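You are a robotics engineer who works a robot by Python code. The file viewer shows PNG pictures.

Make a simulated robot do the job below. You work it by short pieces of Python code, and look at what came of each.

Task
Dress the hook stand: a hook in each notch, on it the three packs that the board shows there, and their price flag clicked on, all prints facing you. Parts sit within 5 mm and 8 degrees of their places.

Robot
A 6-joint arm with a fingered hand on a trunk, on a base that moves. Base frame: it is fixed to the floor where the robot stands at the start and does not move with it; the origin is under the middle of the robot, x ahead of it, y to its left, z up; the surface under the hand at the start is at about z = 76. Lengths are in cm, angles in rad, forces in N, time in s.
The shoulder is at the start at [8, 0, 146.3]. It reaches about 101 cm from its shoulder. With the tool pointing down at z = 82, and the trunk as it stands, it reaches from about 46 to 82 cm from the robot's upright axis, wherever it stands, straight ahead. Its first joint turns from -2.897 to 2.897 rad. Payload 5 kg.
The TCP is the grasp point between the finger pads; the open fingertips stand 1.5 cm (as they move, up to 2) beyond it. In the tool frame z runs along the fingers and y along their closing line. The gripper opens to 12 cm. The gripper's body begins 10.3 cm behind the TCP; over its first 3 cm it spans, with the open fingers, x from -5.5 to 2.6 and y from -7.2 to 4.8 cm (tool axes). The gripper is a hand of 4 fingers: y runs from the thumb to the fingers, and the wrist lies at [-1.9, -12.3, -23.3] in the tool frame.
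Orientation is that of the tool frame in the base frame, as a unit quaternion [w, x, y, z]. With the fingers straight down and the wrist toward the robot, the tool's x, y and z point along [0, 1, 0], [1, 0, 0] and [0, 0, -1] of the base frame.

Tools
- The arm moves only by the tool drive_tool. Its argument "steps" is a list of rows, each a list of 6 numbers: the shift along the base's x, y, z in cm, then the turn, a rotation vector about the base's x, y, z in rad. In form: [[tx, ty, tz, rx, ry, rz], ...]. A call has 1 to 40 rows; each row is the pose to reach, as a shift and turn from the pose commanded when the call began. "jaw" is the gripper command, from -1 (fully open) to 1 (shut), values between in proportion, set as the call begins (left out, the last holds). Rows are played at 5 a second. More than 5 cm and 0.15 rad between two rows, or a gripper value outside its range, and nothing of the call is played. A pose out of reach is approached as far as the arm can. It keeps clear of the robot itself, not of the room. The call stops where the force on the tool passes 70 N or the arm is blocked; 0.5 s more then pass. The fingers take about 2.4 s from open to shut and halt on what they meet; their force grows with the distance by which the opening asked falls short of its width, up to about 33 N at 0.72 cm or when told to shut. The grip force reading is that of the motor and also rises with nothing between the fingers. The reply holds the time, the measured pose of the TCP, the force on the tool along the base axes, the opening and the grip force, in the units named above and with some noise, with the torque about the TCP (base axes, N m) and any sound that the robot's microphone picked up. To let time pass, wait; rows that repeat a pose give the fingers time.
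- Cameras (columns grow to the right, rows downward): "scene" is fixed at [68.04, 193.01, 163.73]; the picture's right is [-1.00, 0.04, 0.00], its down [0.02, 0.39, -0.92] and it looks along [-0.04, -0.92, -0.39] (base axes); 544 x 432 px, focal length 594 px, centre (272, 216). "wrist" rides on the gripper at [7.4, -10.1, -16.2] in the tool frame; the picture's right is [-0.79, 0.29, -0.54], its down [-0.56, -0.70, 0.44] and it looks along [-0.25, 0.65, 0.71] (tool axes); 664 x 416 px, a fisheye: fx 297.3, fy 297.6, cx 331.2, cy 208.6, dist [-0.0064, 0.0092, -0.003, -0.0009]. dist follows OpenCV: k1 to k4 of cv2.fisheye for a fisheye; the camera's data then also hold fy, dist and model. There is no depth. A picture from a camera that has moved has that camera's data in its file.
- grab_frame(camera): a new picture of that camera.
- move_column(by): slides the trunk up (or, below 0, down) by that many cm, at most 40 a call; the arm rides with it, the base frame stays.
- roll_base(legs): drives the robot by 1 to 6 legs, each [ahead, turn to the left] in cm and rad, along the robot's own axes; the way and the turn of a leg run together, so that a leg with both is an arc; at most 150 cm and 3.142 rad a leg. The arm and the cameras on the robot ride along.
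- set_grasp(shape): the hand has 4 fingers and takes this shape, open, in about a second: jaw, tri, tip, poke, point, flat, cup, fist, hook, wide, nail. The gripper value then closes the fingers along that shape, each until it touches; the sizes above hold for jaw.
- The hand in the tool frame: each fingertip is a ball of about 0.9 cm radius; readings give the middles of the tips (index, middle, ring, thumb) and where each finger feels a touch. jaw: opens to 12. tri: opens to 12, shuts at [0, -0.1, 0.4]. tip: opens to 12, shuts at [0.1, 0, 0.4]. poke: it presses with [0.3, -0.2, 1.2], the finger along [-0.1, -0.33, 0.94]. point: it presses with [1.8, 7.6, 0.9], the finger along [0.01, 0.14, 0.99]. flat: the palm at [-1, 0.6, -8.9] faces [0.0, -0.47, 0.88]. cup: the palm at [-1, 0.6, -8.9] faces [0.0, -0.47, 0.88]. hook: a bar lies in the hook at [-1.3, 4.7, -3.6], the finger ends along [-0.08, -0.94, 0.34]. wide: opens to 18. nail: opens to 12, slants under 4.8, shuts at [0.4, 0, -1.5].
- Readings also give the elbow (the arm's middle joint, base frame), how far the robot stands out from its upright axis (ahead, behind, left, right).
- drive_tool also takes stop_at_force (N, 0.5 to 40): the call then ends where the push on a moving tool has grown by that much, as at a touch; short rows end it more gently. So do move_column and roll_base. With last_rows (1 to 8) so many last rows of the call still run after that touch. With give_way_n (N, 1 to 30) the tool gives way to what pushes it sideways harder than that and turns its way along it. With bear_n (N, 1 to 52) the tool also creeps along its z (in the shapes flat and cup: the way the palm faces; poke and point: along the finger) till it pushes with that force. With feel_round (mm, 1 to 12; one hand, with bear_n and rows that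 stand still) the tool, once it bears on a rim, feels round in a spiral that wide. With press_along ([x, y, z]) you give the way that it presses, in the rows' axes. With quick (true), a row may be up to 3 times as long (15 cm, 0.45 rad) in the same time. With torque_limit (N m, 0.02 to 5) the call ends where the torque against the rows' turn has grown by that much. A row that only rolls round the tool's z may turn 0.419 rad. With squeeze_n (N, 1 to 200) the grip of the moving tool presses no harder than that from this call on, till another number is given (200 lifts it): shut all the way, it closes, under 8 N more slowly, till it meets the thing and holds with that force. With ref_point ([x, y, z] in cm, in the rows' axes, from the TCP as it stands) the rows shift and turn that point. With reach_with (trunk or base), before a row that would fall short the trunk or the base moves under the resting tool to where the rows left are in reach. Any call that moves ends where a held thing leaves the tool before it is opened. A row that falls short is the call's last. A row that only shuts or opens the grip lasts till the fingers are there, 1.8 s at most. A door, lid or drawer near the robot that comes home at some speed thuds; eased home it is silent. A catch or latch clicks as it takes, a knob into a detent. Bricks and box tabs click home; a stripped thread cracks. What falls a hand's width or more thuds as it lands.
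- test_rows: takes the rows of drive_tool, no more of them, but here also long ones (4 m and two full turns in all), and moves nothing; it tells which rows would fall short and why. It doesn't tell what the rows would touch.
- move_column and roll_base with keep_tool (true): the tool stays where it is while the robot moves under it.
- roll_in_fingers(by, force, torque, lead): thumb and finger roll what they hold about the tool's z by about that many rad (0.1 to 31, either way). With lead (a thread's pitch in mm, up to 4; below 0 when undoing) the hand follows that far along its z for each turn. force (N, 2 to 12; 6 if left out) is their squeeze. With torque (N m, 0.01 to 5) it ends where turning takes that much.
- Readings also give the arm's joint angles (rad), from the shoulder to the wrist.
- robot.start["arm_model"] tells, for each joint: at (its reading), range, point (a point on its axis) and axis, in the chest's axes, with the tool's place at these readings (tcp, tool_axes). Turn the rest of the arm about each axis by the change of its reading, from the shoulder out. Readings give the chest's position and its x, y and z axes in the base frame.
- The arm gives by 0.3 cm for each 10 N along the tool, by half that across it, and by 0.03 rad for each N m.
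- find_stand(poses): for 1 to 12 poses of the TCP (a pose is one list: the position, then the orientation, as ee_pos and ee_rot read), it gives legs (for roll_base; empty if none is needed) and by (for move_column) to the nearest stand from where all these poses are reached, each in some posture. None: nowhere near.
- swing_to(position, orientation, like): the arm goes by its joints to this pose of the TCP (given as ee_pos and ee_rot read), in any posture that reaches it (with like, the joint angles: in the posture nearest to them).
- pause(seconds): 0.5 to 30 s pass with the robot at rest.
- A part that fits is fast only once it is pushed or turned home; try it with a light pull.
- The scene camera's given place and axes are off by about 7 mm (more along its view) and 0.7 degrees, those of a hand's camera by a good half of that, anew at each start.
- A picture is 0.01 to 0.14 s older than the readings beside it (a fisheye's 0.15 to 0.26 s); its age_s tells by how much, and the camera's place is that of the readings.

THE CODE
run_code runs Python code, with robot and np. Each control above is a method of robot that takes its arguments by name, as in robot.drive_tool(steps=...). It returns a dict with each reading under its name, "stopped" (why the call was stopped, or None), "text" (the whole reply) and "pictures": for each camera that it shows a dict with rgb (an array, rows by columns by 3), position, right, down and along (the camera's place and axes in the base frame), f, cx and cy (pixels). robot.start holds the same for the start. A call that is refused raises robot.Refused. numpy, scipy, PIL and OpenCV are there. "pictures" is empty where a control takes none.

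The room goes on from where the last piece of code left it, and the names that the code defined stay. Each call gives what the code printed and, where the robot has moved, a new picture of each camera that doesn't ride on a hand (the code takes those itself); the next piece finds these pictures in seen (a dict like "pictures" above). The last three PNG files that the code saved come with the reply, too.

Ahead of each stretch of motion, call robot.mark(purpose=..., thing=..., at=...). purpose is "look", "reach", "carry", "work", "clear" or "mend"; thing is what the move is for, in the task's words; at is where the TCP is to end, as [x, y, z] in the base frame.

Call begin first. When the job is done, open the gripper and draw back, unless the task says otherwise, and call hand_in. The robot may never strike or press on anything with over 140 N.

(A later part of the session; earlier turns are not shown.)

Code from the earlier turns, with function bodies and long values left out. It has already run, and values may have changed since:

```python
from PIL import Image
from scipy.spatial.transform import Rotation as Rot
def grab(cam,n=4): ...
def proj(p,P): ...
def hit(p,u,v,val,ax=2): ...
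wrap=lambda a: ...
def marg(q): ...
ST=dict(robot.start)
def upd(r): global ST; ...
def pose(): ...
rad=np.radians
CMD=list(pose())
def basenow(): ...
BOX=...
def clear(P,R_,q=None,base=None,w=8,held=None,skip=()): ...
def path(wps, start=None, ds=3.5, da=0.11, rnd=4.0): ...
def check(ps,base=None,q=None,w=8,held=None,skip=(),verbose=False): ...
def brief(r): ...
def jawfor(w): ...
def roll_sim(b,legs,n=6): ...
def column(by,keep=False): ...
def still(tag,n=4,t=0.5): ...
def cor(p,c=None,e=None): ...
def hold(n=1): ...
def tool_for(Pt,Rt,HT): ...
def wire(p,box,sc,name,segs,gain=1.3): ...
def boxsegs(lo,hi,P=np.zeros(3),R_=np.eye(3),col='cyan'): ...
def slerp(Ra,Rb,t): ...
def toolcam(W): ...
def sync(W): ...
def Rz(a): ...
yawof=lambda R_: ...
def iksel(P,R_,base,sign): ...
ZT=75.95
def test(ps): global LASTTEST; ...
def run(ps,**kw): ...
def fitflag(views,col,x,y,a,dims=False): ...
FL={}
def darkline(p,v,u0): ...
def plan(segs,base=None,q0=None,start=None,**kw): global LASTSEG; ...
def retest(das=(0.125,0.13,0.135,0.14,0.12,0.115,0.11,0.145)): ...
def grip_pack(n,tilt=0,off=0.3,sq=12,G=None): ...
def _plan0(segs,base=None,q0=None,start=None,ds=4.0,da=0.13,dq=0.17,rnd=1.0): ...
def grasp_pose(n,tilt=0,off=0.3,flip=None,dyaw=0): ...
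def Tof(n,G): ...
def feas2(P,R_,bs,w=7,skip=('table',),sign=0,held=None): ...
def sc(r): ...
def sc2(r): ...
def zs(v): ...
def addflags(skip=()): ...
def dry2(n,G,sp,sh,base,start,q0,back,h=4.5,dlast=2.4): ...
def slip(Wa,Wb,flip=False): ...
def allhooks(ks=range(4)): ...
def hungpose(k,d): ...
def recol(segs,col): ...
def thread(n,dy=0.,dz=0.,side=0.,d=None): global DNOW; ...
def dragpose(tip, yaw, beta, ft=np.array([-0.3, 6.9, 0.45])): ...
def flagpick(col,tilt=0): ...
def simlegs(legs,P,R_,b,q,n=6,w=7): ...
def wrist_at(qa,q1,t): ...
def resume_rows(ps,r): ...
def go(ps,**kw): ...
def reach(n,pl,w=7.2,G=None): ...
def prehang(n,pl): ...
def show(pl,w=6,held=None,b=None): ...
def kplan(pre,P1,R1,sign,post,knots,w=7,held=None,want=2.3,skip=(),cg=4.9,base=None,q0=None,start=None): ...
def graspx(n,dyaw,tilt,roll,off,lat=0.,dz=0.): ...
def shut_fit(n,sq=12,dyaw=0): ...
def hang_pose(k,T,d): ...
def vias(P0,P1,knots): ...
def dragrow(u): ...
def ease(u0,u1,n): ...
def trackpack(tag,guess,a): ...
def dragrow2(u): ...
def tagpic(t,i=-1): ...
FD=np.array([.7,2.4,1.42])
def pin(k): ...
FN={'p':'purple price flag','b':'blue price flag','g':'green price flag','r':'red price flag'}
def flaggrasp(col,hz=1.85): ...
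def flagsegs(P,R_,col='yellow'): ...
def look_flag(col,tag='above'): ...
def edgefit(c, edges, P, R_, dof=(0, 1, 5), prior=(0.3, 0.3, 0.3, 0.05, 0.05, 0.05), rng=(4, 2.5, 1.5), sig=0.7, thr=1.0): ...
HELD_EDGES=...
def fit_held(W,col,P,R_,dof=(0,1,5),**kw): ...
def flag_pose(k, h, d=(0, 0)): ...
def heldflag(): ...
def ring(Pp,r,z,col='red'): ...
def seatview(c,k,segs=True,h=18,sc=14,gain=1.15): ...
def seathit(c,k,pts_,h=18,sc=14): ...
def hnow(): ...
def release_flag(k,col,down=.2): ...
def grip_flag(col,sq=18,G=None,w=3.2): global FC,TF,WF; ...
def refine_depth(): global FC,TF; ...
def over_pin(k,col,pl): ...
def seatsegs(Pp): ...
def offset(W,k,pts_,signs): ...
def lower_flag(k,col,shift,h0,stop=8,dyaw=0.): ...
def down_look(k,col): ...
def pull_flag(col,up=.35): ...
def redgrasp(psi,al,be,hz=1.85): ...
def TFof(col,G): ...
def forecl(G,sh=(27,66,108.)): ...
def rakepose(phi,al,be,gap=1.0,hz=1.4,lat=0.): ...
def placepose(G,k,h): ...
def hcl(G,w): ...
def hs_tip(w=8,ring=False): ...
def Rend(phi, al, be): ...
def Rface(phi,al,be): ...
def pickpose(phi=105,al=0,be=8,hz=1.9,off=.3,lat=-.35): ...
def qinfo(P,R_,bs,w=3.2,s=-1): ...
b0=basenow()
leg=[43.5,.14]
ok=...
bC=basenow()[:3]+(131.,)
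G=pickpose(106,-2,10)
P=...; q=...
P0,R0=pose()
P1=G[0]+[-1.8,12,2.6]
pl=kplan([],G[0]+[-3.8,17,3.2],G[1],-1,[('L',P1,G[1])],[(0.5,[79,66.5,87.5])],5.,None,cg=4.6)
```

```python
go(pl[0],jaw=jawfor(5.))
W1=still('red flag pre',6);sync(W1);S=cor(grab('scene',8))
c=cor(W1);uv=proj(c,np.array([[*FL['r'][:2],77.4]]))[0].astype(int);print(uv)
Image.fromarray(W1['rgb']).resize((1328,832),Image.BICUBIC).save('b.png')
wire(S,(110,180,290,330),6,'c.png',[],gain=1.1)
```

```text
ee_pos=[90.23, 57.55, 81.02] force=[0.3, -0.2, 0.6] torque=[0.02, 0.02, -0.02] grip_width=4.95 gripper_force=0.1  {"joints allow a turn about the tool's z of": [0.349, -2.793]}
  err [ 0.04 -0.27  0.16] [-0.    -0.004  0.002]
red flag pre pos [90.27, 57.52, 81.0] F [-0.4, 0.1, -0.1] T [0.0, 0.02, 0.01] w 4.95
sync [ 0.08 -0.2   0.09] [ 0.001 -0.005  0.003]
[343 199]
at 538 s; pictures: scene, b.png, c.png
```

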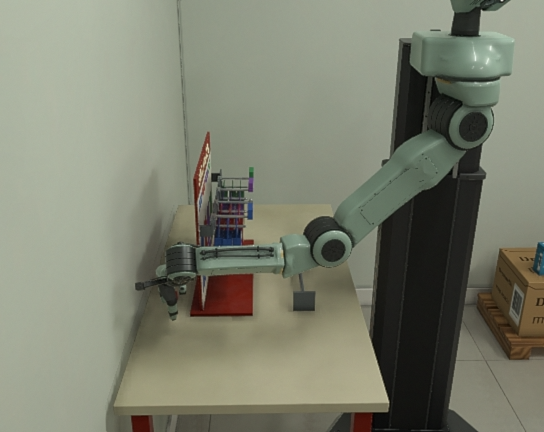

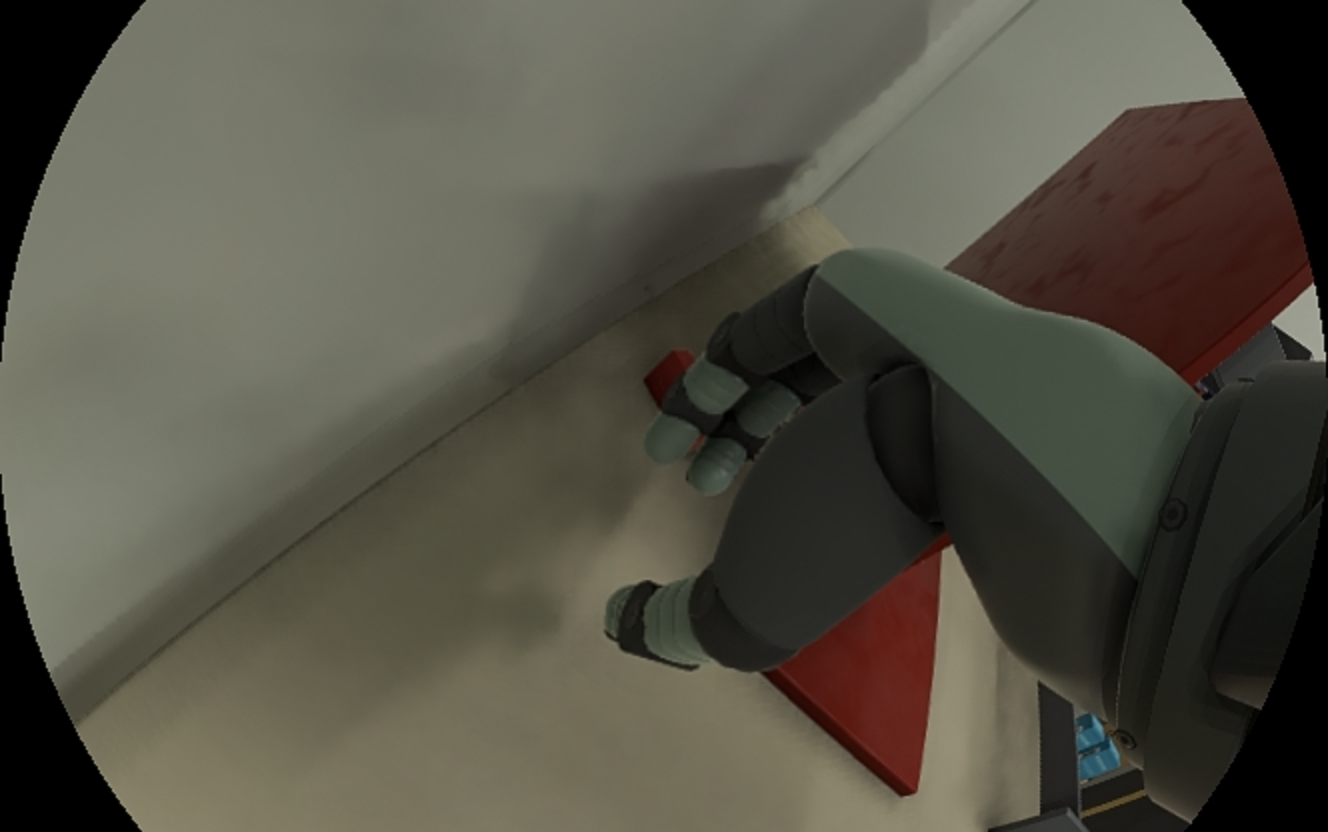

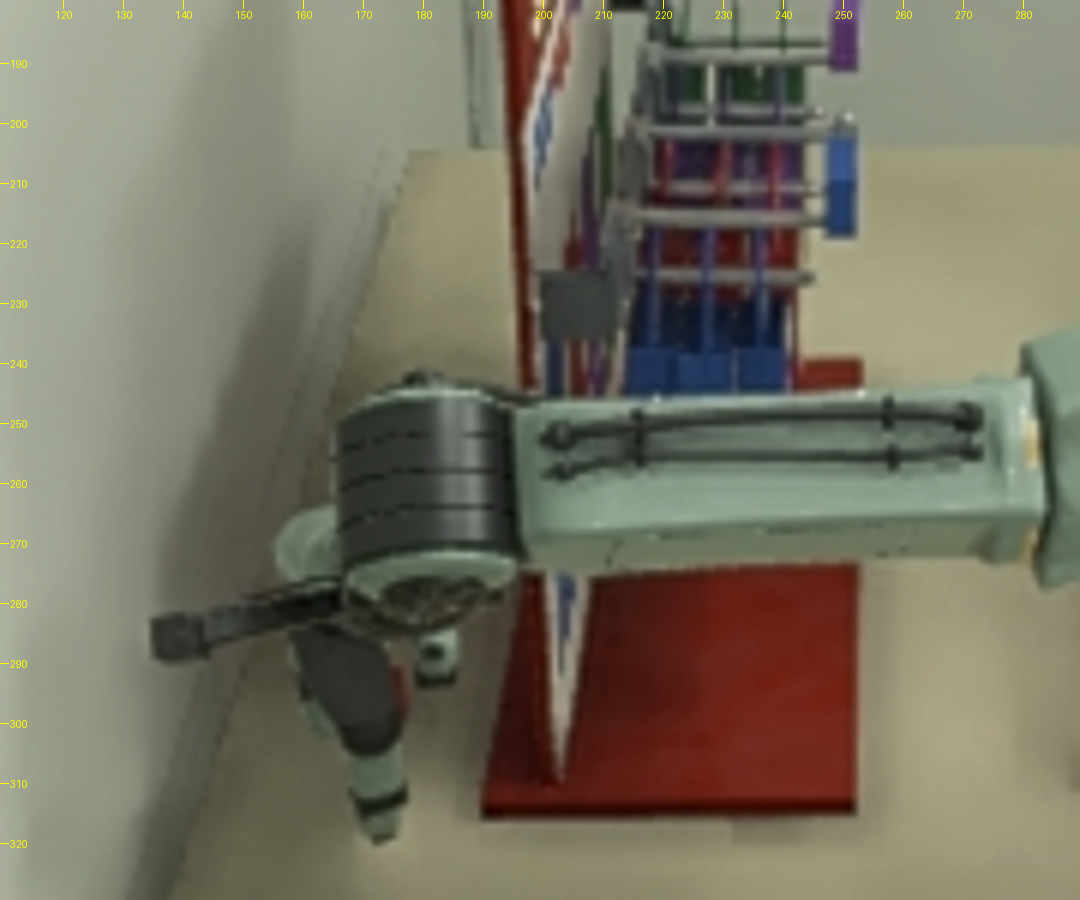

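```python
c=cor(W1)
print('table edge',[hit(c,u/2,v/2,ZT).round(1).tolist() for u,v in [(85,718),(300,543),(500,398),(700,270),(808,207)]])
print('plate corner',hit(c,915/2,792/2,76.3).round(1))
def ray(c,u,v):
    p=hit(c,u,v,c['position'][2]-10);d=p-c['position'];return d/np.linalg.norm(d)
print('cam pos',c['position'].round(2))
for (u,v) in [(134.5,286),(139,285.5)]:
    d=ray(S,u,v);t=(c['position'][1]+.8-S['position'][1])/d[1];print((S['position']+t*d).round(2))
x,y,a=FL['r'];segs=flagsegs(np.array([x,y,ZT+FD[2]]),Rz(rad(a)))
wire(c,(310,160,380,240),11,'a.png',segs,gain=1.6)
wire(c,(440,20,664,300),3,'b.png',boxsegs(*[np.array(v,float) for v in BOX['board']],np.zeros(3),np.eye(3)),gain=1.4)
```

```text
table edge [[98.7, 75.1, 76.0], [98.6, 65.8, 76.0], [98.6, 54.3, 76.0], [98.3, 28.6, 76.0], [97.8, -20.2, 76.0]]
plate corner [67.6 54.5 76.3]
cam pos [94.18 72.84 94.94]
Traceback (most recent call last):
  File "code2", line 28, in hit
    d=ray(p,u,v);return p['position']+d*(val-p['position'][ax])/d[ax]
  File "code208", line 5, in ray
    p=hit(c,u,v,c['position'][2]-10);d=p-c['position'];return d/np.linalg.norm(d)
  File "code2", line 28, in hit
    d=ray(p,u,v);return p['position']+d*(val-p['position'][ax])/d[ax]
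  File "code208", line 5, in ray
    p=hit(c,u,v,c['position'][2]-10);d=p-c['position'];return d/np.linalg.norm(d)
RecursionError: maximum recursion depth exceeded
at 538 s; pictures: none, as the robot has not moved
```

```python
import linecache,re
exec(re.search(r'^def ray\(.*?(?=^\S)',''.join(linecache.getlines('code2'))+'\nX',re.S|re.M).group(0))
c=cor(W1)
for (u,v) in [(134.5,286),(139,285.5)]:
    d=ray(S,u,v);t=(c['position'][1]+.8-S['position'][1])/d[1];print((S['position']+t*d).round(2))
print('plate corner scene',hit(S,252,315,ZT).round(1),hit(S,190,316,ZT).round(1),'table edge scene',hit(S,138,329,ZT).round(1),hit(S,177.5,205,ZT).round(1))
x,y,a=FL['r'];segs=flagsegs(np.array([x,y,ZT+FD[2]]),Rz(rad(a)))
wire(c,(310,160,380,240),11,'a.png',segs,gain=1.6)
wire(c,(380,20,664,410),3,'b.png',boxsegs(*[np.array(v,float) for v in BOX['board']],np.zeros(3),np.eye(3))+boxsegs(*[np.array(v,float) for v in BOX['plate']],np.zeros(3),np.eye(3)),gain=1.4)
```

```text
[95.25 73.64 96.23]
[94.22 73.64 96.34]
plate corner scene [68.8 54.9 76. ] [85.5 54.9 76. ] table edge scene [98.5 60.7 76. ] [ 98.  -24.6  76. ]
at 538 s; pictures: a.png, b.png
```

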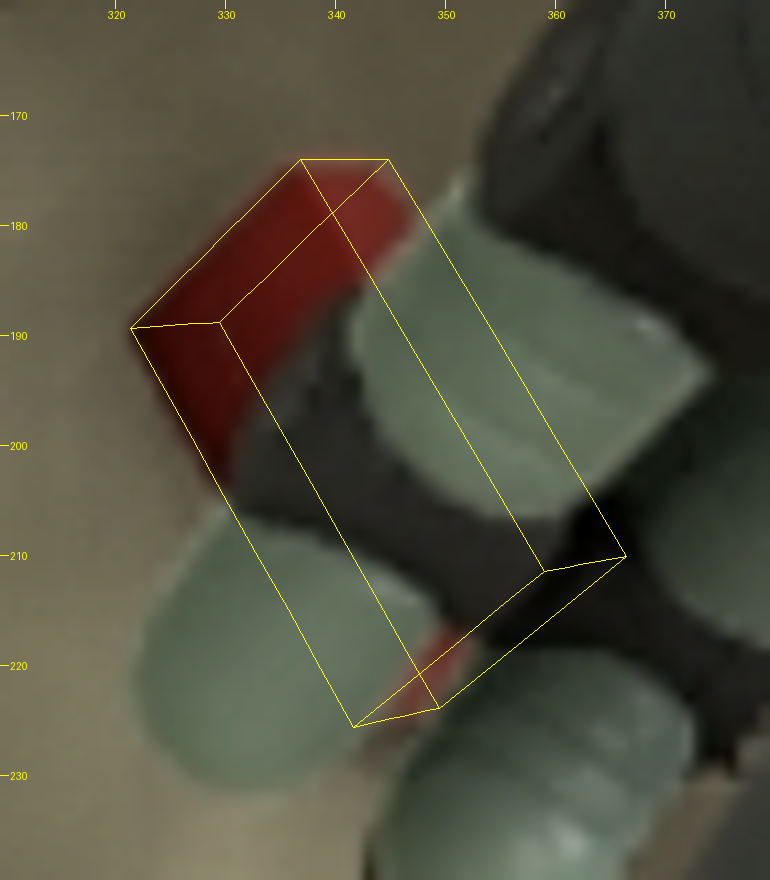

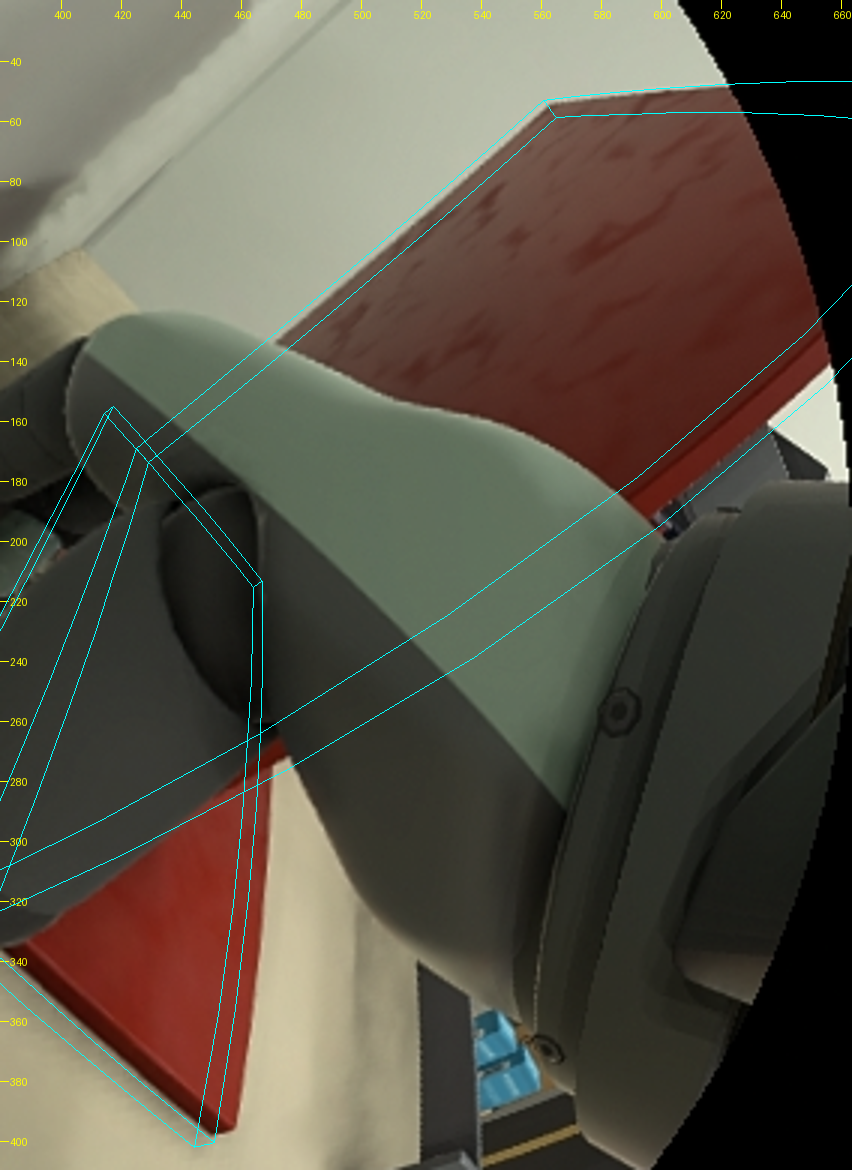

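```python
print('model cam edge now',(CMD[0]+CMD[1]@[7.9,-11.1,-17.3])[0]+2,'measured 95.25')
for phi,al,be in [(106,-2,10),(103,-1.5,9),(103,-2,9),(102,-1,9),(104,-2.5,9)]:
    G=pickpose(phi,al,be);print(phi,al,be,clear(G[0],G[1],None,None,5.,None,('fr','wall'))[:2],'cam edge %.1f'%((G[0]+G[1]@[7.9,-11.1,-17.3])[0]+2-((CMD[0]+CMD[1]@[7.9,-11.1,-17.3])[0]+2-95.25)))
G=pickpose(103,-1.5,9);H=G[0]+[0,0,2.4]
ps=path([(G[0]+[-.6,6,2.5],G[1]),(H,G[1])],ds=2.2);check(ps,w=5.,verbose=True)
```

```text
model cam edge now 96.49091200675979 measured 95.25
106 -2 10 [(0.5, 'table', 'tip'), (1.3, 'board', 'cuff')] cam edge 97.1
103 -1.5 9 [(0.6, 'table', 'tip'), (1.7, 'board', 'cuff')] cam edge 97.8
103 -2 9 [(0.6, 'table', 'tip'), (1.9, 'board', 'cuff')] cam edge 98.0
102 -1 9 [(0.6, 'table', 'tip'), (1.7, 'board', 'cuff')] cam edge 98.0
104 -2.5 9 [(0.6, 'table', 'tip'), (1.8, 'board', 'cuff')] cam edge 97.9
0 [90.5 56.6 80.9] [ 1.34  0.75  0.    0.86 -0.82 -1.54  1.45] (2.1, 'board', 'palm')
1 [90.8 54.7 80.9] [ 1.37  0.77  0.    0.83 -0.81 -1.52  1.45] (2.1, 'board', 'palm')
2 [91.2 52.7 80.8] [ 1.4   0.78  0.    0.82 -0.8  -1.5   1.44] (1.6, 'wall', 'cam')
3 [91.4 50.8 80.8] [ 1.43  0.79  0.    0.79 -0.8  -1.48  1.43] (1.2, 'wall', 'cam')
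4 [91.7 48.8 80.7] [ 1.46  0.8   0.    0.77 -0.8  -1.46  1.43] (0.8, 'wall', 'cam')
5 [91.9 46.8 80.7] [ 1.49  0.81  0.    0.76 -0.8  -1.43  1.41] (0.6, 'wall', 'cam')
6 [92.  45.8 80.7] [ 1.51  0.81  0.    0.75 -0.79 -1.42  1.4 ] (0.5, 'wall', 'cam')
7 rows; margin (0.46, 'j', 5, 'row', 0) clear (0.5, 'wall', 'cam', 6) maxstep 0.03 q [ 1.51  0.81  0.    0.75 -0.79 -1.42  1.4 ]
at 538 s; pictures: none, as the robot has not moved
```

```python
G=pickpose(104,-2,9);H=G[0]+[0,0,2.4]
ps=path([(G[0]+[-.6,6,2.5],G[1]),(H,G[1])],ds=2.2)
robot.mark(purpose='reach',thing=FN['r'],at=G[0].tolist())
r=run(ps,stop_at_force=3)
W2=still('red flag above',6);sync(W2);c=cor(W2);S=cor(grab('scene',8))
x,y,a=FL['r'];uv=proj(c,np.array([[x,y,77.4]]))[0].astype(int)
wire(c,(uv[0]-55,uv[1]-50,uv[0]+55,uv[1]+65),7,'a.png',flagsegs(np.array([x,y,ZT+FD[2]]),Rz(rad(a))),gain=1.7)
wire(S,(110,200,230,330),7,'c.png',[],gain=1.1);print(ST['fingertips'])
```

```text
ee_pos=[91.89, 45.93, 80.63] force=[0.5, 0.1, -0.4] torque=[0.02, 0.03, -0.03] grip_width=4.95 gripper_force=0.1  {"joints allow a turn about the tool's z of": [0.175, -2.269]}
  err [-0.12  0.11 -0.03] [ 0.004  0.003 -0.007]
red flag above pos [91.9, 45.95, 80.63] F [0.1, 0.1, 0.7] T [0.01, -0.03, -0.02] w 4.95
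sync [ 0.04  0.03 -0.1 ] [ 0.002  0.002 -0.006]
[[1.08, 3.31, 0.49], [-1.11, 3.37, 0.47], [-3.32, -0.85, -6.57], [-0.01, -3.49, 0.33]]
at 544 s; pictures: scene, a.png, c.png
```

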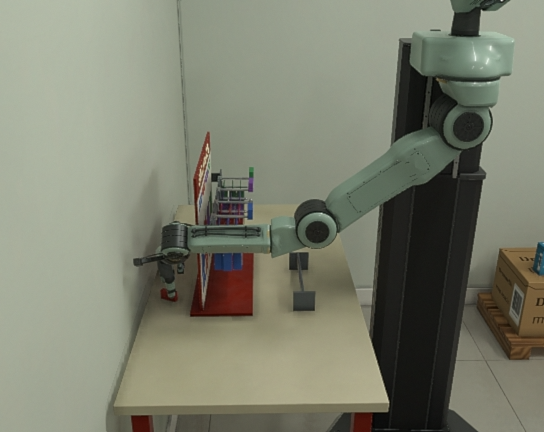

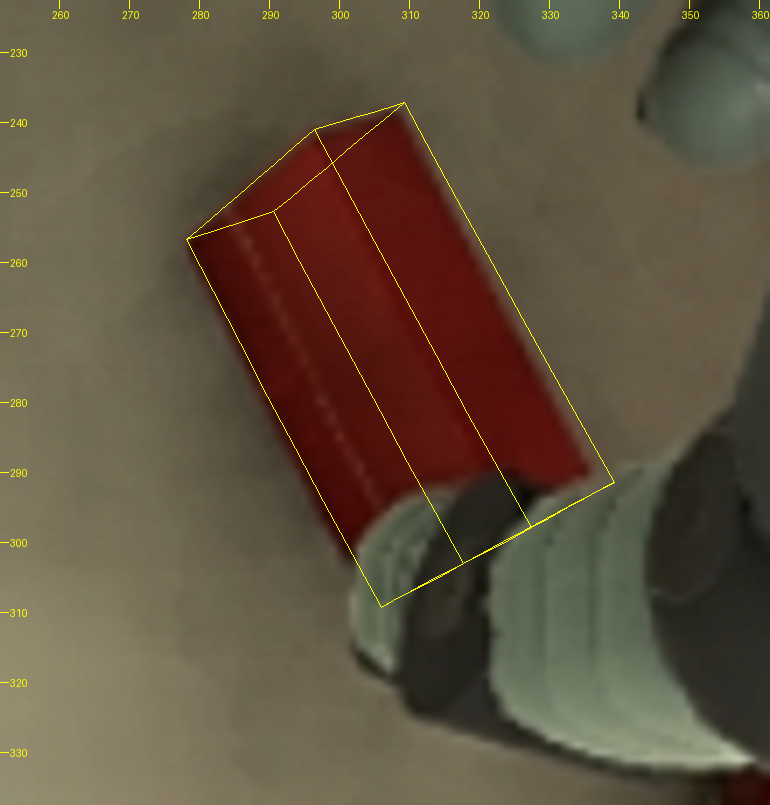

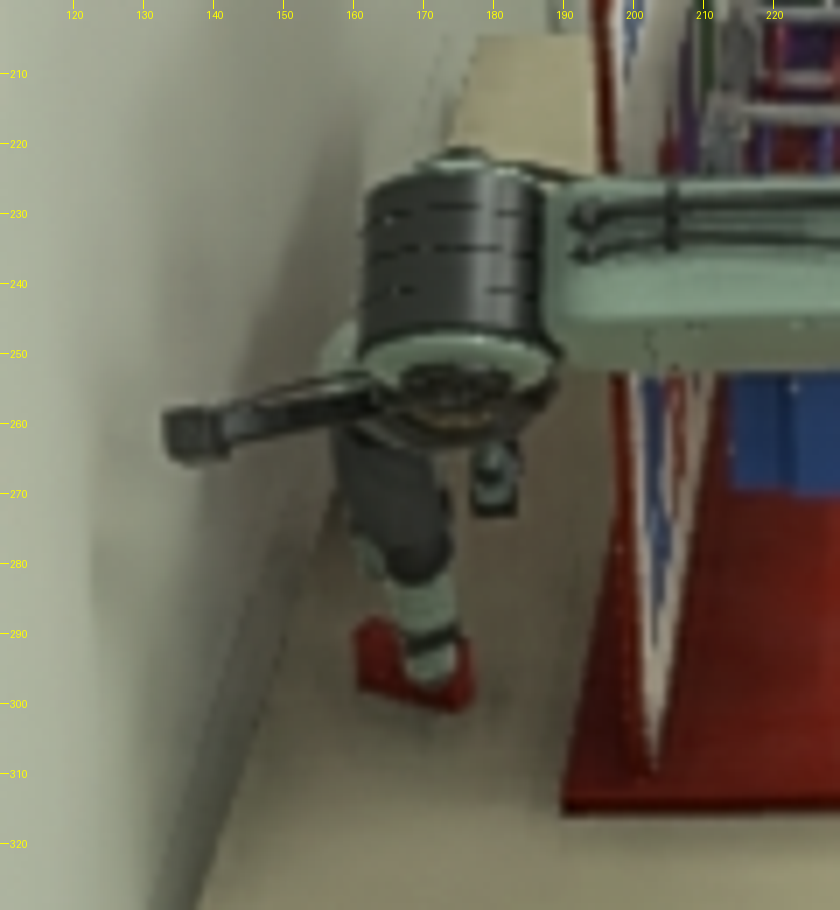

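```python
P,R_,_,data=fitflag([W2],'r',*FL['r']);print(FL['r'])
x0,y0,a0=FL['r'];an=a0+np.degrees(wrap(rad(yawof(R_)-a0)))
if np.hypot(P[0]-x0,P[1]-y0)<.5: FL['r']=((P[0]+x0)/2,(P[1]+y0)/2,(an+a0)/2)
G=pickpose(104,-2,9,hz=1.9);G=(G[0],CMD[1].copy());print(G[0],CMD[0])
r=run(path([G],ds=1.0),stop_at_force=3)
if not r['stopped']:
    r=run(hold(1),jaw=1,squeeze_n=12)
W3=still('red flag shut',6);c=cor(W3);S=cor(grab('scene',8));print(ST.get('touch'),ST['mean force'])
x,y,a=FL['r'];uv=proj(c,np.array([[x,y,77.4]]))[0].astype(int)
wire(c,(uv[0]-55,uv[1]-50,uv[0]+55,uv[1]+55),7,'a.png',[],gain=1.9)
wire(S,(130,240,220,320),9,'c.png',[],gain=1.2)
```

```text
r [92.49 45.65 77.37] -115.2 [0.7  2.4  1.42]
(92.42, 45.55, -114.6)
[92.04  45.872 78.265] [92.044 45.855 80.565]
ee_pos=[91.73, 45.84, 78.27] force=[-0.7, 0.4, 0.1] torque=[0.03, 0.0, -0.01] grip_width=4.95 gripper_force=0.1  {"joints allow a turn about the tool's z of": [0.175, -2.269]}
  err [-0.31 -0.03  0.01] [-0.     0.    -0.001]
ee_pos=[91.77, 45.83, 78.31] force=[0.3, -0.1, 0.5] torque=[0.03, -0.02, 0.02] grip_width=0.78 gripper_force=4.4  {'mean force': [0.13, 0.05, -0.03], 'touch': [[1.24, 0.48, 0.37], [-1.09, 0.34, 0.43], None, [-0.01, -1.05, 0.49]], "joints allow a turn about the tool's z of": [0.175, -2.269]}
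  err [-0.27 -0.04  0.05] [-0.     0.    -0.001]
red flag shut pos [91.76, 45.84, 78.24] F [-0.2, -0.2, -0.9] T [-0.05, 0.03, 0.02] w 1.12
[[1.18, 0.56, 0.42], [-1.05, 0.42, 0.32], None, [0.04, -0.86, 0.43]] [-0.18, 0.09, 0.43]
at 547 s; pictures: scene, a.png, c.png
```

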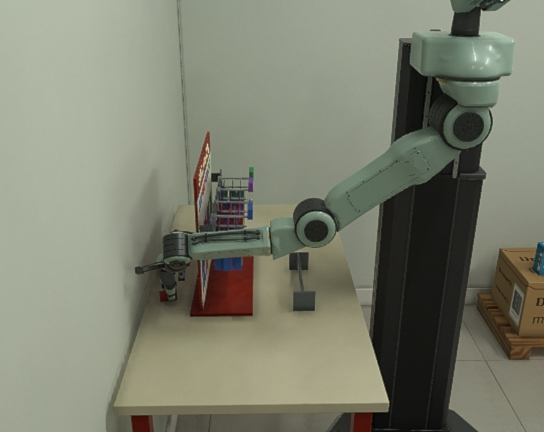

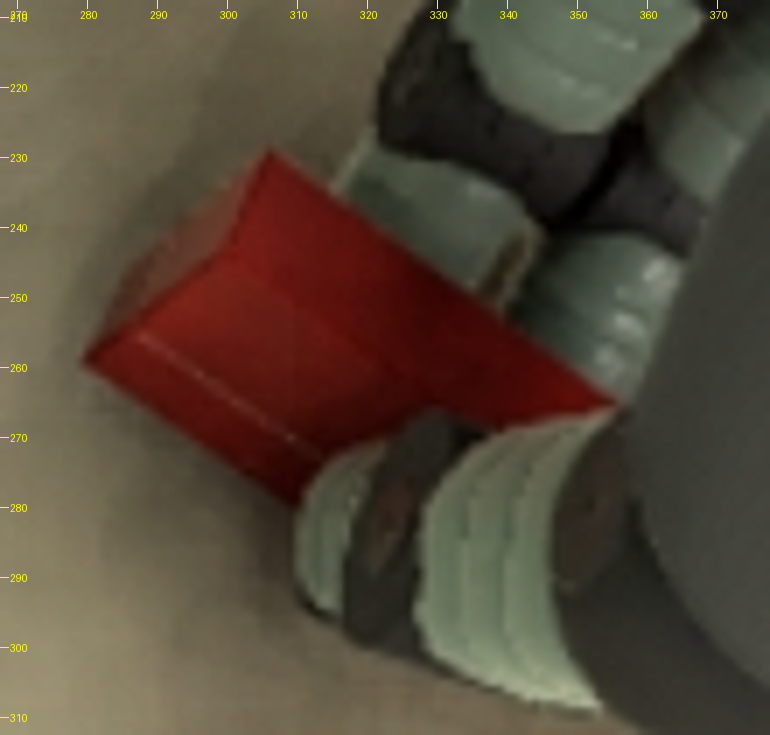

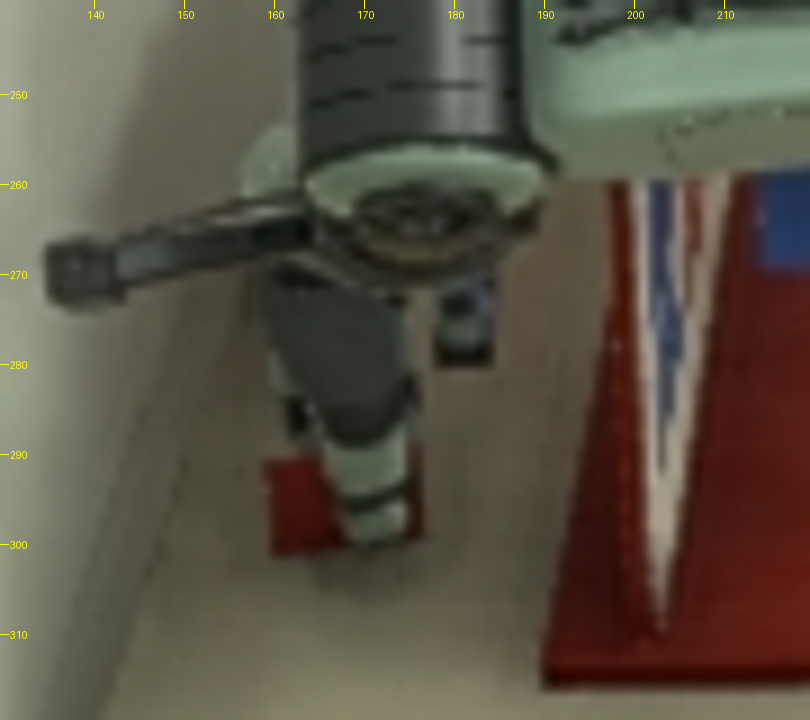

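```python
print(ST['gripper_force'],ST['grip_width']); print(HELD_EDGES)
M=np.array([[0,-1,0],[-1,0,0],[0,0,-1.]]);Pt,Rt=toolcam(W3);c=cor(W3)
P,R_=fit_held(W3,'r',Pt+Rt@[.6,-.15,.85],Rt@M,(0,1,5),rng=(5,3,2,1.5))
P,R_=fit_held(W3,'r',P,R_,(0,1,2,3,4,5),rng=(2,1.5,1.5))
print('lowest corner',min((P+R_@(FD*np.array(s)))[2] for s in [(i,j,-1) for i in(-1,1) for j in(-1,1)]))
```

```text
12.3 1.12
[((np.float64(0.7), np.float64(-2.1999999999999997), np.float64(-1.42)), (np.float64(0.7), -0.9, np.float64(-1.42))), ((np.float64(-0.49999999999999994), np.float64(-2.4), np.float64(-1.42)), (np.float64(0.49999999999999994), np.float64(-2.4), np.float64(-1.42))), ((np.float64(-0.7), np.float64(-2.4), np.float64(-1.22)), (np.float64(-0.7), np.float64(-2.4), np.float64(1.22))), ((np.float64(-0.7), np.float64(-2.1999999999999997), np.float64(1.42)), (np.float64(-0.7), 1.0, np.float64(1.42))), ((np.float64(-0.49999999999999994), np.float64(-2.4), np.float64(1.42)), (np.float64(0.49999999999999994), np.float64(-2.4), np.float64(1.42))), ((np.float64(0.7), np.float64(-2.4), np.float64(-1.22)), (np.float64(0.7), np.float64(-2.4), np.float64(1.22))), ((np.float64(0.7), np.float64(-2.1999999999999997), np.float64(1.42)), (np.float64(0.7), -0.9, np.float64(1.42)))]
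  edgefit n 80 / 102 rms 0.41 dx [ 0.124  0.042 -0.064]
  flag [92.53 46.16 77.35] in tool [ 0.73 -0.16  0.84] [ 0.1 -0.6  3.6]
  edgefit n 99 / 102 rms 0.31 dx [-0.    -0.038 -0.12   0.085 -0.012  0.006]
  flag [92.53 46.13 77.23] in tool [ 0.73 -0.14  0.97] [4.8 1.1 3.4]
lowest corner 75.74020703589515
at 547 s; pictures: a.png
```

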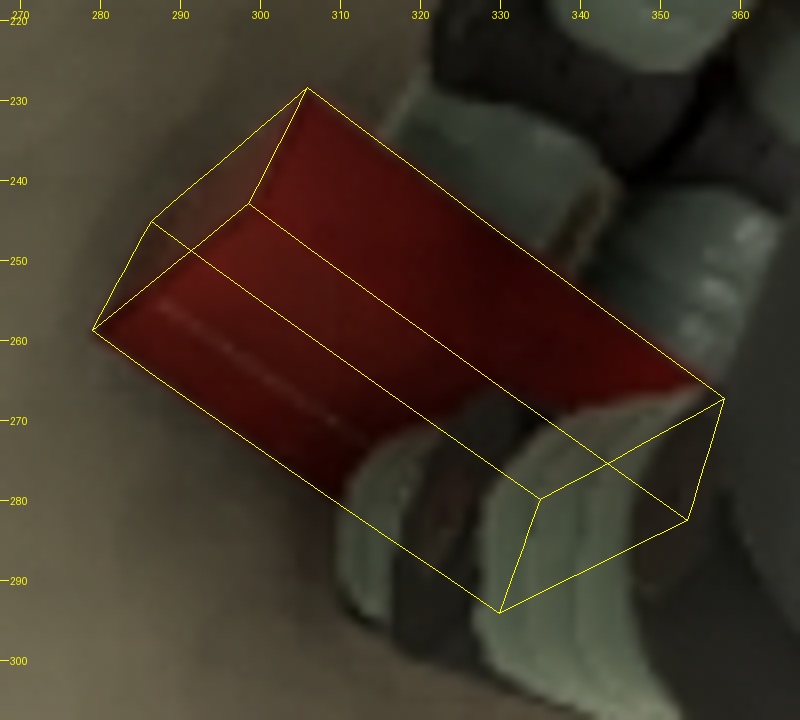

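```python
Rh=Rt.T@R_;Rh=slerp(M,Rh,.6) if False else Rh
TF=(np.array([.73,-.15,.9]),Rot.from_rotvec(np.radians([2.5,.5,3.5])).as_matrix()@M)
sync(W3);b=basenow();print(b)
def setpose(xy,phi,h=0): return tool_for(np.array([*xy,ZT+FD[2]+h]),Rz(rad(phi)),TF)
for xy,phi in [((80,74.5),103),((81,74),105),((82,73),105),((83,73),110),((84,73),108),((86,72),108)]:
    Ps,Rs=setpose(xy,phi);Rg=Rface(phi+180,0,0);Pg=np.array([*xy,78.3])
    print(xy,phi,qinfo(Ps,Rs,b),qinfo(Ps+[0,0,1.5],Rs,b))
    for z in (135,139):
        b2=b[:3]+(z,);q=iksel(Pg,Rg,b2,-1)
        if q is not None: print('      regrip',z,qinfo(Pg,Rg,b2),clear(Pg,Rg,q,b2,3.2,None,('table','fr'))[0])
```

```text
sync [-0.18  0.1  -0.03] [0.    0.    0.001]
(20.53, 53.3, np.float64(1.5033434370826366), 131.37)
(80, 74.5) 103 [ 1.06  0.55  1.21 -0.7  -1.82  1.57] m 0.19 col 25.0 [ 1.06  0.55  1.25 -0.71 -1.85  1.54] m 0.16 col 25.1
      regrip 135 [ 1.48  0.72  0.8   0.63 -1.65 -1.76] m 0.35 col 22.7 (4.4, 'board', 'wrist')
      regrip 139 [ 1.48  0.77  0.58  0.63 -1.52 -1.86] m 0.49 col 23.9 (4.4, 'board', 'wrist')
(81, 74) 105 [ 1.07  0.55  1.2  -0.7  -1.79  1.53] m 0.22 col 24.9 [ 1.07  0.56  1.24 -0.71 -1.82  1.5 ] m 0.19 col 25.0
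      regrip 135 [ 1.48  0.79  0.67  0.63 -1.63 -1.83] m 0.38 col 24.1 (4.3, 'board', 'fore')
      regrip 139 [ 1.48  0.91  0.31  0.63 -1.43 -1.97] m 0.27 col 26.5 (4.3, 'board', 'fore')
(82, 73) 105 [ 1.1   0.57  1.17 -0.7  -1.76  1.52] m 0.24 col 25.0 [ 1.1   0.57  1.21 -0.71 -1.79  1.49] m 0.21 col 25.1
      regrip 135 [ 1.5   0.85  0.56  0.62 -1.59 -1.87] m 0.42 col 25.1 (3.4, 'board', 'fore')
(83, 73) 110 [ 1.11  0.56  1.19 -0.7  -1.71  1.44] m 0.30 col 24.7 [ 1.11  0.56  1.22 -0.7  -1.74  1.42] m 0.27 col 24.8
(84, 73) 108 [ 1.11  0.6   1.11 -0.7  -1.7   1.49] m 0.31 col 25.7 [ 1.11  0.6   1.15 -0.7  -1.73  1.46] m 0.27 col 25.8
(86, 72) 108 [ 1.14  0.65  1.03 -0.69 -1.65  1.49] m 0.35 col 26.5 [ 1.14  0.65  1.07 -0.69 -1.69  1.46] m 0.32 col 26.5
at 547 s; pictures: none, as the robot has not moved
```

```python
P0,R0=CMD[0].copy(),CMD[1].copy();XY=(80.,74.3);PHI=101
Ps,Rs=setpose(XY,PHI)
wps=[(P0+[.05,.6,1.8],R0),(P0+[-.4,6,2.3],R0),(P0+[-1.7,12,2.4],R0),(P0+[-5,20.5,2.4],slerp(R0,Rs,.5)),(Ps+[.6,-.7,1.9],Rs),(Ps+[0,0,.7],Rs)]
ps=path(wps,ds=2.8,rnd=2.);BOX.pop('fr',None);check(ps,w=1.4,held=heldflag(),verbose=True,skip=('wall',));test(ps)
robot.mark(purpose='carry',thing=FN['r'],at=Ps.tolist())
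if LASTTEST:
    go(ps)
    W4=still('red flag over set',4);c=cor(W4);Pt,Rt=toolcam(W4);P,R_=fit_held(W4,'r',Pt+Rt@TF[0],Rt@TF[1],(0,1,2,3,4,5),rng=(3,2,1.5))
```

```text
0 [91.9 46.5 79.3] [ 1.5   0.82  0.    0.7  -0.8  -1.39  1.42] (0.8, 'table', 'held')
1 [91.7 48.6 80.2] [ 1.47  0.8   0.    0.75 -0.8  -1.44  1.42] (1.7, 'table', 'held')
2 [91.5 51.1 80.4] [ 1.43  0.8   0.    0.76 -0.8  -1.48  1.44] (1.9, 'table', 'held')
3 [91.1 53.7 80.6] [ 1.39  0.79  0.    0.78 -0.8  -1.51  1.46] (2.0, 'table', 'held')
4 [90.5 56.3 80.6] [ 1.35  0.78  0.    0.8  -0.8  -1.55  1.48] (2.1, 'board', 'palm')
5 [89.8 58.7 80.6] [ 1.31  0.77  0.    0.83 -0.79 -1.58  1.49] (2.1, 'table', 'held')
6 [88.9 61.2 80.6] [ 1.28  0.75  0.    0.88 -0.78 -1.62  1.5 ] (2.1, 'table', 'held')
7 [88.  63.6 80.6] [ 1.24  0.73  0.    0.92 -0.77 -1.66  1.51] (2.1, 'table', 'held')
8 [86.9 65.9 80.6] [ 1.21  0.71  0.    0.96 -0.75 -1.7   1.52] (2.1, 'table', 'held')
9 [85.3 68.  80.5] [ 1.18  0.68  0.    1.03 -0.74 -1.74  1.53] (2.0, 'table', 'held')
10 [83.5 69.8 80.4] [ 1.14  0.64  0.    1.1  -0.73 -1.78  1.53] (1.9, 'table', 'held')
11 [81.6 71.6 80.3] [ 1.11  0.6   0.    1.17 -0.72 -1.83  1.54] (1.8, 'table', 'held')
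12 [79.9 73.3 79.8] [ 1.08  0.57  0.    1.21 -0.71 -1.85  1.56] (1.3, 'table', 'held')
13 [79.3 74.  79. ] [ 1.06  0.56  0.    1.21 -0.71 -1.85  1.58] (0.5, 'table', 'held')
14 rows; margin (0.15, 'j', 5, 'row', 12) clear (0.5, 'table', 'held', 13) maxstep 0.08 q [ 1.06  0.56  0.    1.21 -0.71 -1.85  1.58]
test: ok
ee_pos=[79.55, 73.76, 78.89] force=[-0.3, 0.6, -1.5] torque=[-0.01, -0.01, 0.01] grip_width=0.92 gripper_force=12.0  {'touch': [[1.16, 0.47, 0.45], [-1.13, 0.43, 0.3], None, [-0.01, -1.02, 0.41]], "joints allow a turn about the tool's z of": [0.873, -3.665]}
  err [ 0.22 -0.25 -0.09] [-0.006  0.003  0.002]
red flag over set pos [79.57, 73.74, 78.92] F [0.1, 0.3, 0.1] T [0.02, -0.01, -0.03] w 0.89
  edgefit n 97 / 102 rms 0.31 dx [ 0.003 -0.116 -0.227  0.05   0.02   0.017]
  flag [80.34 73.79 77.65] in tool [ 0.71 -0.05  1.13] [5.5 0.  2.5]
at 551 s; pictures: scene, a.png
```

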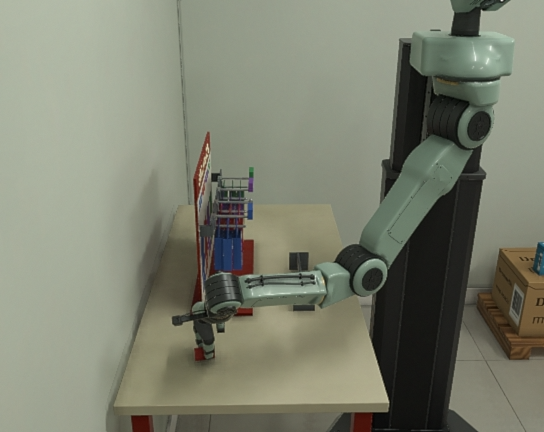

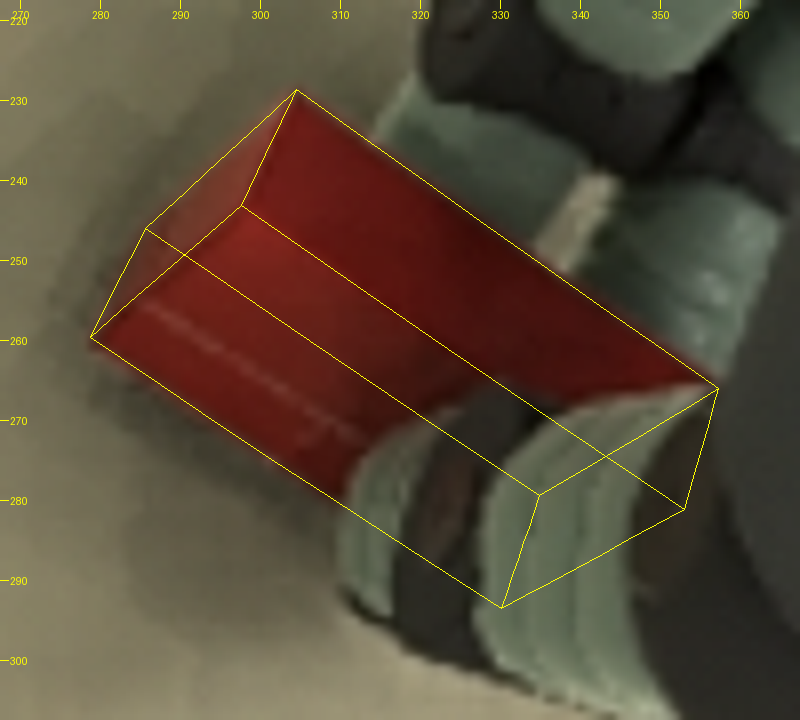

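```python
P0,R0=CMD[0].copy(),CMD[1].copy()
r=run([(P0-[0,0,d],R0) for d in (.3,.5,.68,.85,1.0)],stop_at_force=2.2)
W5=still('red flag set',3);print(ST['mean force'])
if r['stopped'] or ST['mean force'][2]>.8:
    robot.mark(purpose='clear',thing=FN['r'],at=(CMD[0]+[0,0,5.5]).tolist())
    r=run(hold(1),jaw=jawfor(3.2))
    if r['grip_width']<2.2: r=run(hold(1))
    W6=still('red flag released',4);c=cor(W6);Pt,Rt=toolcam(W6);Pf=Pt+Rt@TF[0];Pf[2]=ZT+FD[2]
    P,R_=fit_held(W6,'r',Pf,Rz(rad(yawof(Rt@TF[1]))),(0,1,5),rng=(4,2.5,1.5));print(yawof(R_))
```

```text
ee_pos=[79.38, 73.83, 78.13] force=[1.0, -0.1, 1.4] torque=[0.02, 0.02, -0.01] grip_width=0.87 gripper_force=11.9 STOP:stopped in row 5: the force on the tool changed by as much as was asked; the commanded pose now lies on the row's line, as far along as the tool got {'touch': [[1.17, 0.49, 0.41], [-1.1, 0.42, 0.41], None, [-0.02, -0.98, 0.39]], "joints allow a turn about the tool's z of": [0.873, -3.665], 'stopped in row 5': "the force on the tool changed by as much as was asked; the commanded pose now lies on the row's line, as far along as the tool got"}
  off target [ 0.05  -0.182  0.147] [-0.004  0.003  0.002]
red flag set pos [79.4, 73.83, 78.14] F [1.0, -0.3, 1.4] T [-0.02, 0.02, 0.0] w 0.87
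[-0.07, -0.31, 1.19]
ee_pos=[79.4, 73.83, 78.1] force=[-0.2, -0.3, 0.9] torque=[-0.01, 0.0, -0.01] grip_width=3.14 gripper_force=0.0  {'mean force': [0.01, -0.01, 0.09], "joints allow a turn about the tool's z of": [0.873, -3.665]}
  err [ 0.02  0.   -0.03] [0. 0. 0.]
red flag released pos [79.4, 73.83, 78.11] F [-0.6, -0.1, 0.6] T [-0.02, -0.02, 0.0] w 3.13
  edgefit n 92 / 102 rms 0.41 dx [ 0.017  0.116 -0.   ]
  flag [80.21 74.31 77.37] in tool [ 0.77 -0.26  0.83] [2.7 0.8 3.5]
101.07677645028394
at 555 s; pictures: scene, a.png
```

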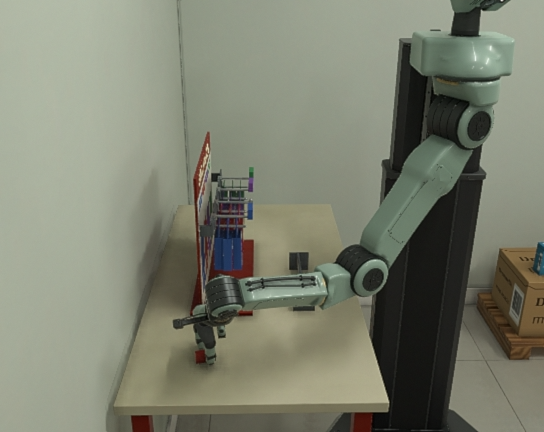

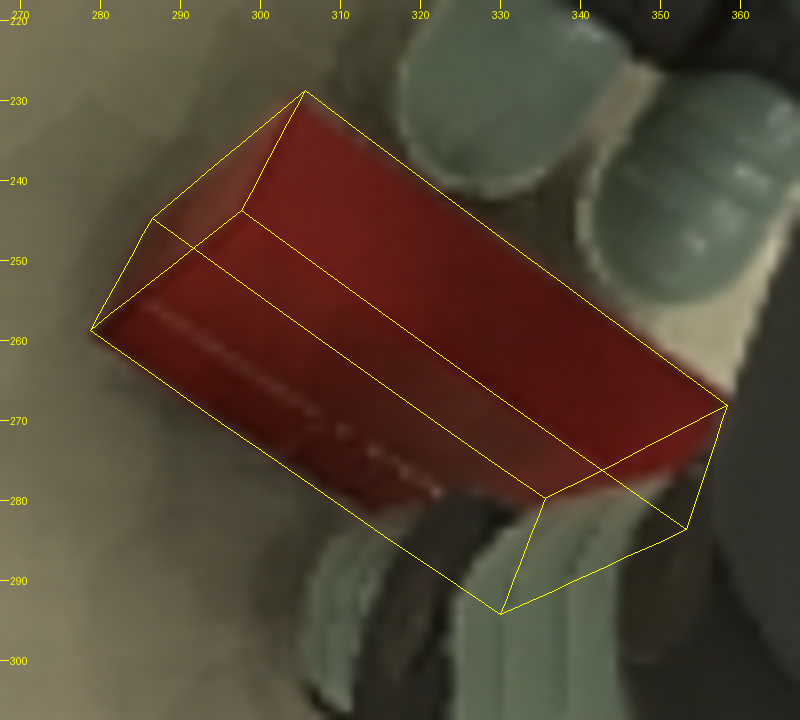

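```python
FL['r']=(80.2,74.3,-78.9);addflags()
column(5.5);CMD[:]=[CMD[0],CMD[1]];print(CMD[0],pose()[0])
G=flaggrasp('r');H=G[0]+[0,0,3.9];P0,R0=CMD[0].copy(),CMD[1].copy()
Rm=Rface(190,0,0);ps=path([((P0+H)/2+[0,0,.3],Rm),(H,G[1])],da=.135)
q=check(ps,w=3.2,verbose=True);test(ps)
```

```text
ee_pos=[79.47, 73.68, 83.59] force=[-0.3, 0.3, -0.2] torque=[-0.02, 0.02, 0.02] grip_width=3.13 gripper_force=0.0  
  chest [20.66, 53.35, 136.77]
[79.38 73.83 83.63] [79.47 73.68 83.59]
0 [79.4 73.8 83.6] [ 1.06  0.53  0.    1.24 -0.71 -1.81  1.53] (3.7, 'fr', 'tip')
1 [79.4 73.9 83.6] [ 1.07  0.48  0.    1.32 -0.7  -1.75  1.4 ] (3.7, 'fr', 'tip')
2 [79.5 73.9 83.5] [ 1.08  0.44  0.    1.39 -0.68 -1.68  1.27] (3.6, 'fr', 'tip')
3 [79.5 73.9 83.5] [ 1.09  0.4   0.    1.45 -0.64 -1.62  1.15] (3.6, 'fr', 'tip')
4 [79.5 73.9 83.5] [ 1.11  0.36  0.    1.51 -0.6  -1.55  1.02] (3.5, 'fr', 'tip')
5 [79.6 74.  83.4] [ 1.13  0.33  0.    1.56 -0.54 -1.49  0.88] (3.4, 'fr', 'tip')
6 [79.6 74.  83.4] [ 1.16  0.3   0.    1.6  -0.47 -1.43  0.74] (3.4, 'fr', 'tip')
7 [79.7 74.  83.3] [ 1.19  0.28  0.    1.63 -0.38 -1.37  0.59] (3.3, 'fr', 'tip')
8 [79.7 74.  83.3] [ 1.22  0.27  0.    1.65 -0.29 -1.33  0.44] (3.3, 'fr', 'tip')
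9 [79.7 74.1 83.3] [ 1.26  0.26  0.    1.66 -0.19 -1.3   0.28] (3.2, 'fr', 'tip')
10 [79.8 74.1 83.2] [ 1.3   0.26  0.    1.66 -0.08 -1.28  0.11] (3.2, 'fr', 'tip')
11 [79.8 74.1 83.1] [ 1.33  0.27  0.    1.65  0.03 -1.27 -0.05] (3.1, 'fr', 'tip')
12 [79.8 74.1 83.1] [ 1.36  0.28  0.    1.63  0.14 -1.28 -0.22] (3.0, 'fr', 'tip')
13 [79.9 74.2 83. ] [ 1.39  0.3   0.    1.6   0.24 -1.3  -0.38] (2.9, 'fr', 'tip')
14 [79.9 74.2 82.9] [ 1.42  0.32  0.    1.56  0.33 -1.33 -0.53] (2.8, 'fr', 'tip')
15 [79.9 74.2 82.8] [ 1.44  0.35  0.    1.52  0.41 -1.36 -0.68] (2.8, 'fr', 'tip')
16 [80.  74.2 82.7] [ 1.46  0.38  0.    1.46  0.48 -1.41 -0.83] (2.7, 'fr', 'tip')
17 [80.  74.3 82.6] [ 1.48  0.42  0.    1.4   0.54 -1.45 -0.96] (2.6, 'fr', 'tip')
18 [80.  74.3 82.5] [ 1.49  0.47  0.    1.33  0.58 -1.5  -1.1 ] (2.6, 'fr', 'tip')
19 [80.1 74.3 82.5] [ 1.49  0.51  0.    1.25  0.62 -1.55 -1.23] (2.5, 'fr', 'tip')
20 [80.1 74.3 82.4] [ 1.49  0.56  0.    1.16  0.64 -1.6  -1.36] (2.6, 'fr', 'tip')
21 [80.1 74.3 82.3] [ 1.49  0.61  0.    1.07  0.65 -1.65 -1.49] (2.6, 'fr', 'tip')
22 [80.2 74.4 82.2] [ 1.49  0.67  0.    0.96  0.65 -1.69 -1.62] (2.5, 'fr', 'tip')
23 [80.2 74.4 82.2] [ 1.48  0.7   0.    0.91  0.64 -1.7  -1.69] (2.4, 'fr', 'tip')
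24 rows; margin (0.2, 'j', 5, 'row', 0) clear (2.4, 'fr', 'tip', 23) maxstep 0.17 q [ 1.48  0.7   0.    0.91  0.64 -1.7  -1.69]
test: ok
at 556 s; pictures: scene
```

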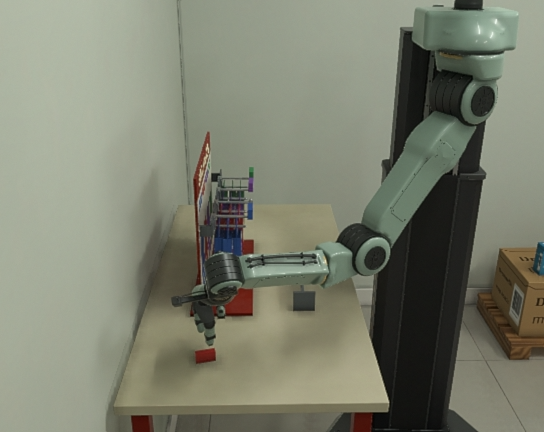

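```python
check(ps,w=3.2,skip=('fr','table'))
robot.mark(purpose='reach',thing=FN['r'],at=G[0].tolist())
go(ps);W=look_flag('r');print(FL['r'])
```

```text
24 rows; margin (0.2, 'j', 5, 'row', 0) clear (3.3, 'board', 'wrist', 20) maxstep 0.17 q [ 1.48  0.7   0.    0.91  0.64 -1.7  -1.69]
ee_pos=[80.12, 74.57, 82.2] force=[-0.3, -0.2, 0.0] torque=[0.02, 0.01, -0.01] grip_width=3.13 gripper_force=0.1  {"joints allow a turn about the tool's z of": [3.84, -0.349]}
  err [-0.06  0.19  0.05] [-0.     0.002  0.001]
fr above pos [80.13, 74.58, 82.23] F [0.0, 0.3, 0.6] T [0.01, 0.02, 0.03] w 3.13
sync [0.07 0.03 0.06] [-0.001  0.001 -0.004]
r [80.17 74.34 77.37] -75.8 [0.7  2.4  1.42]
(np.float64(80.17348800523031), np.float64(74.34346299324709), np.float64(-75.78319355595544))
at 562 s; pictures: scene, a.png
```

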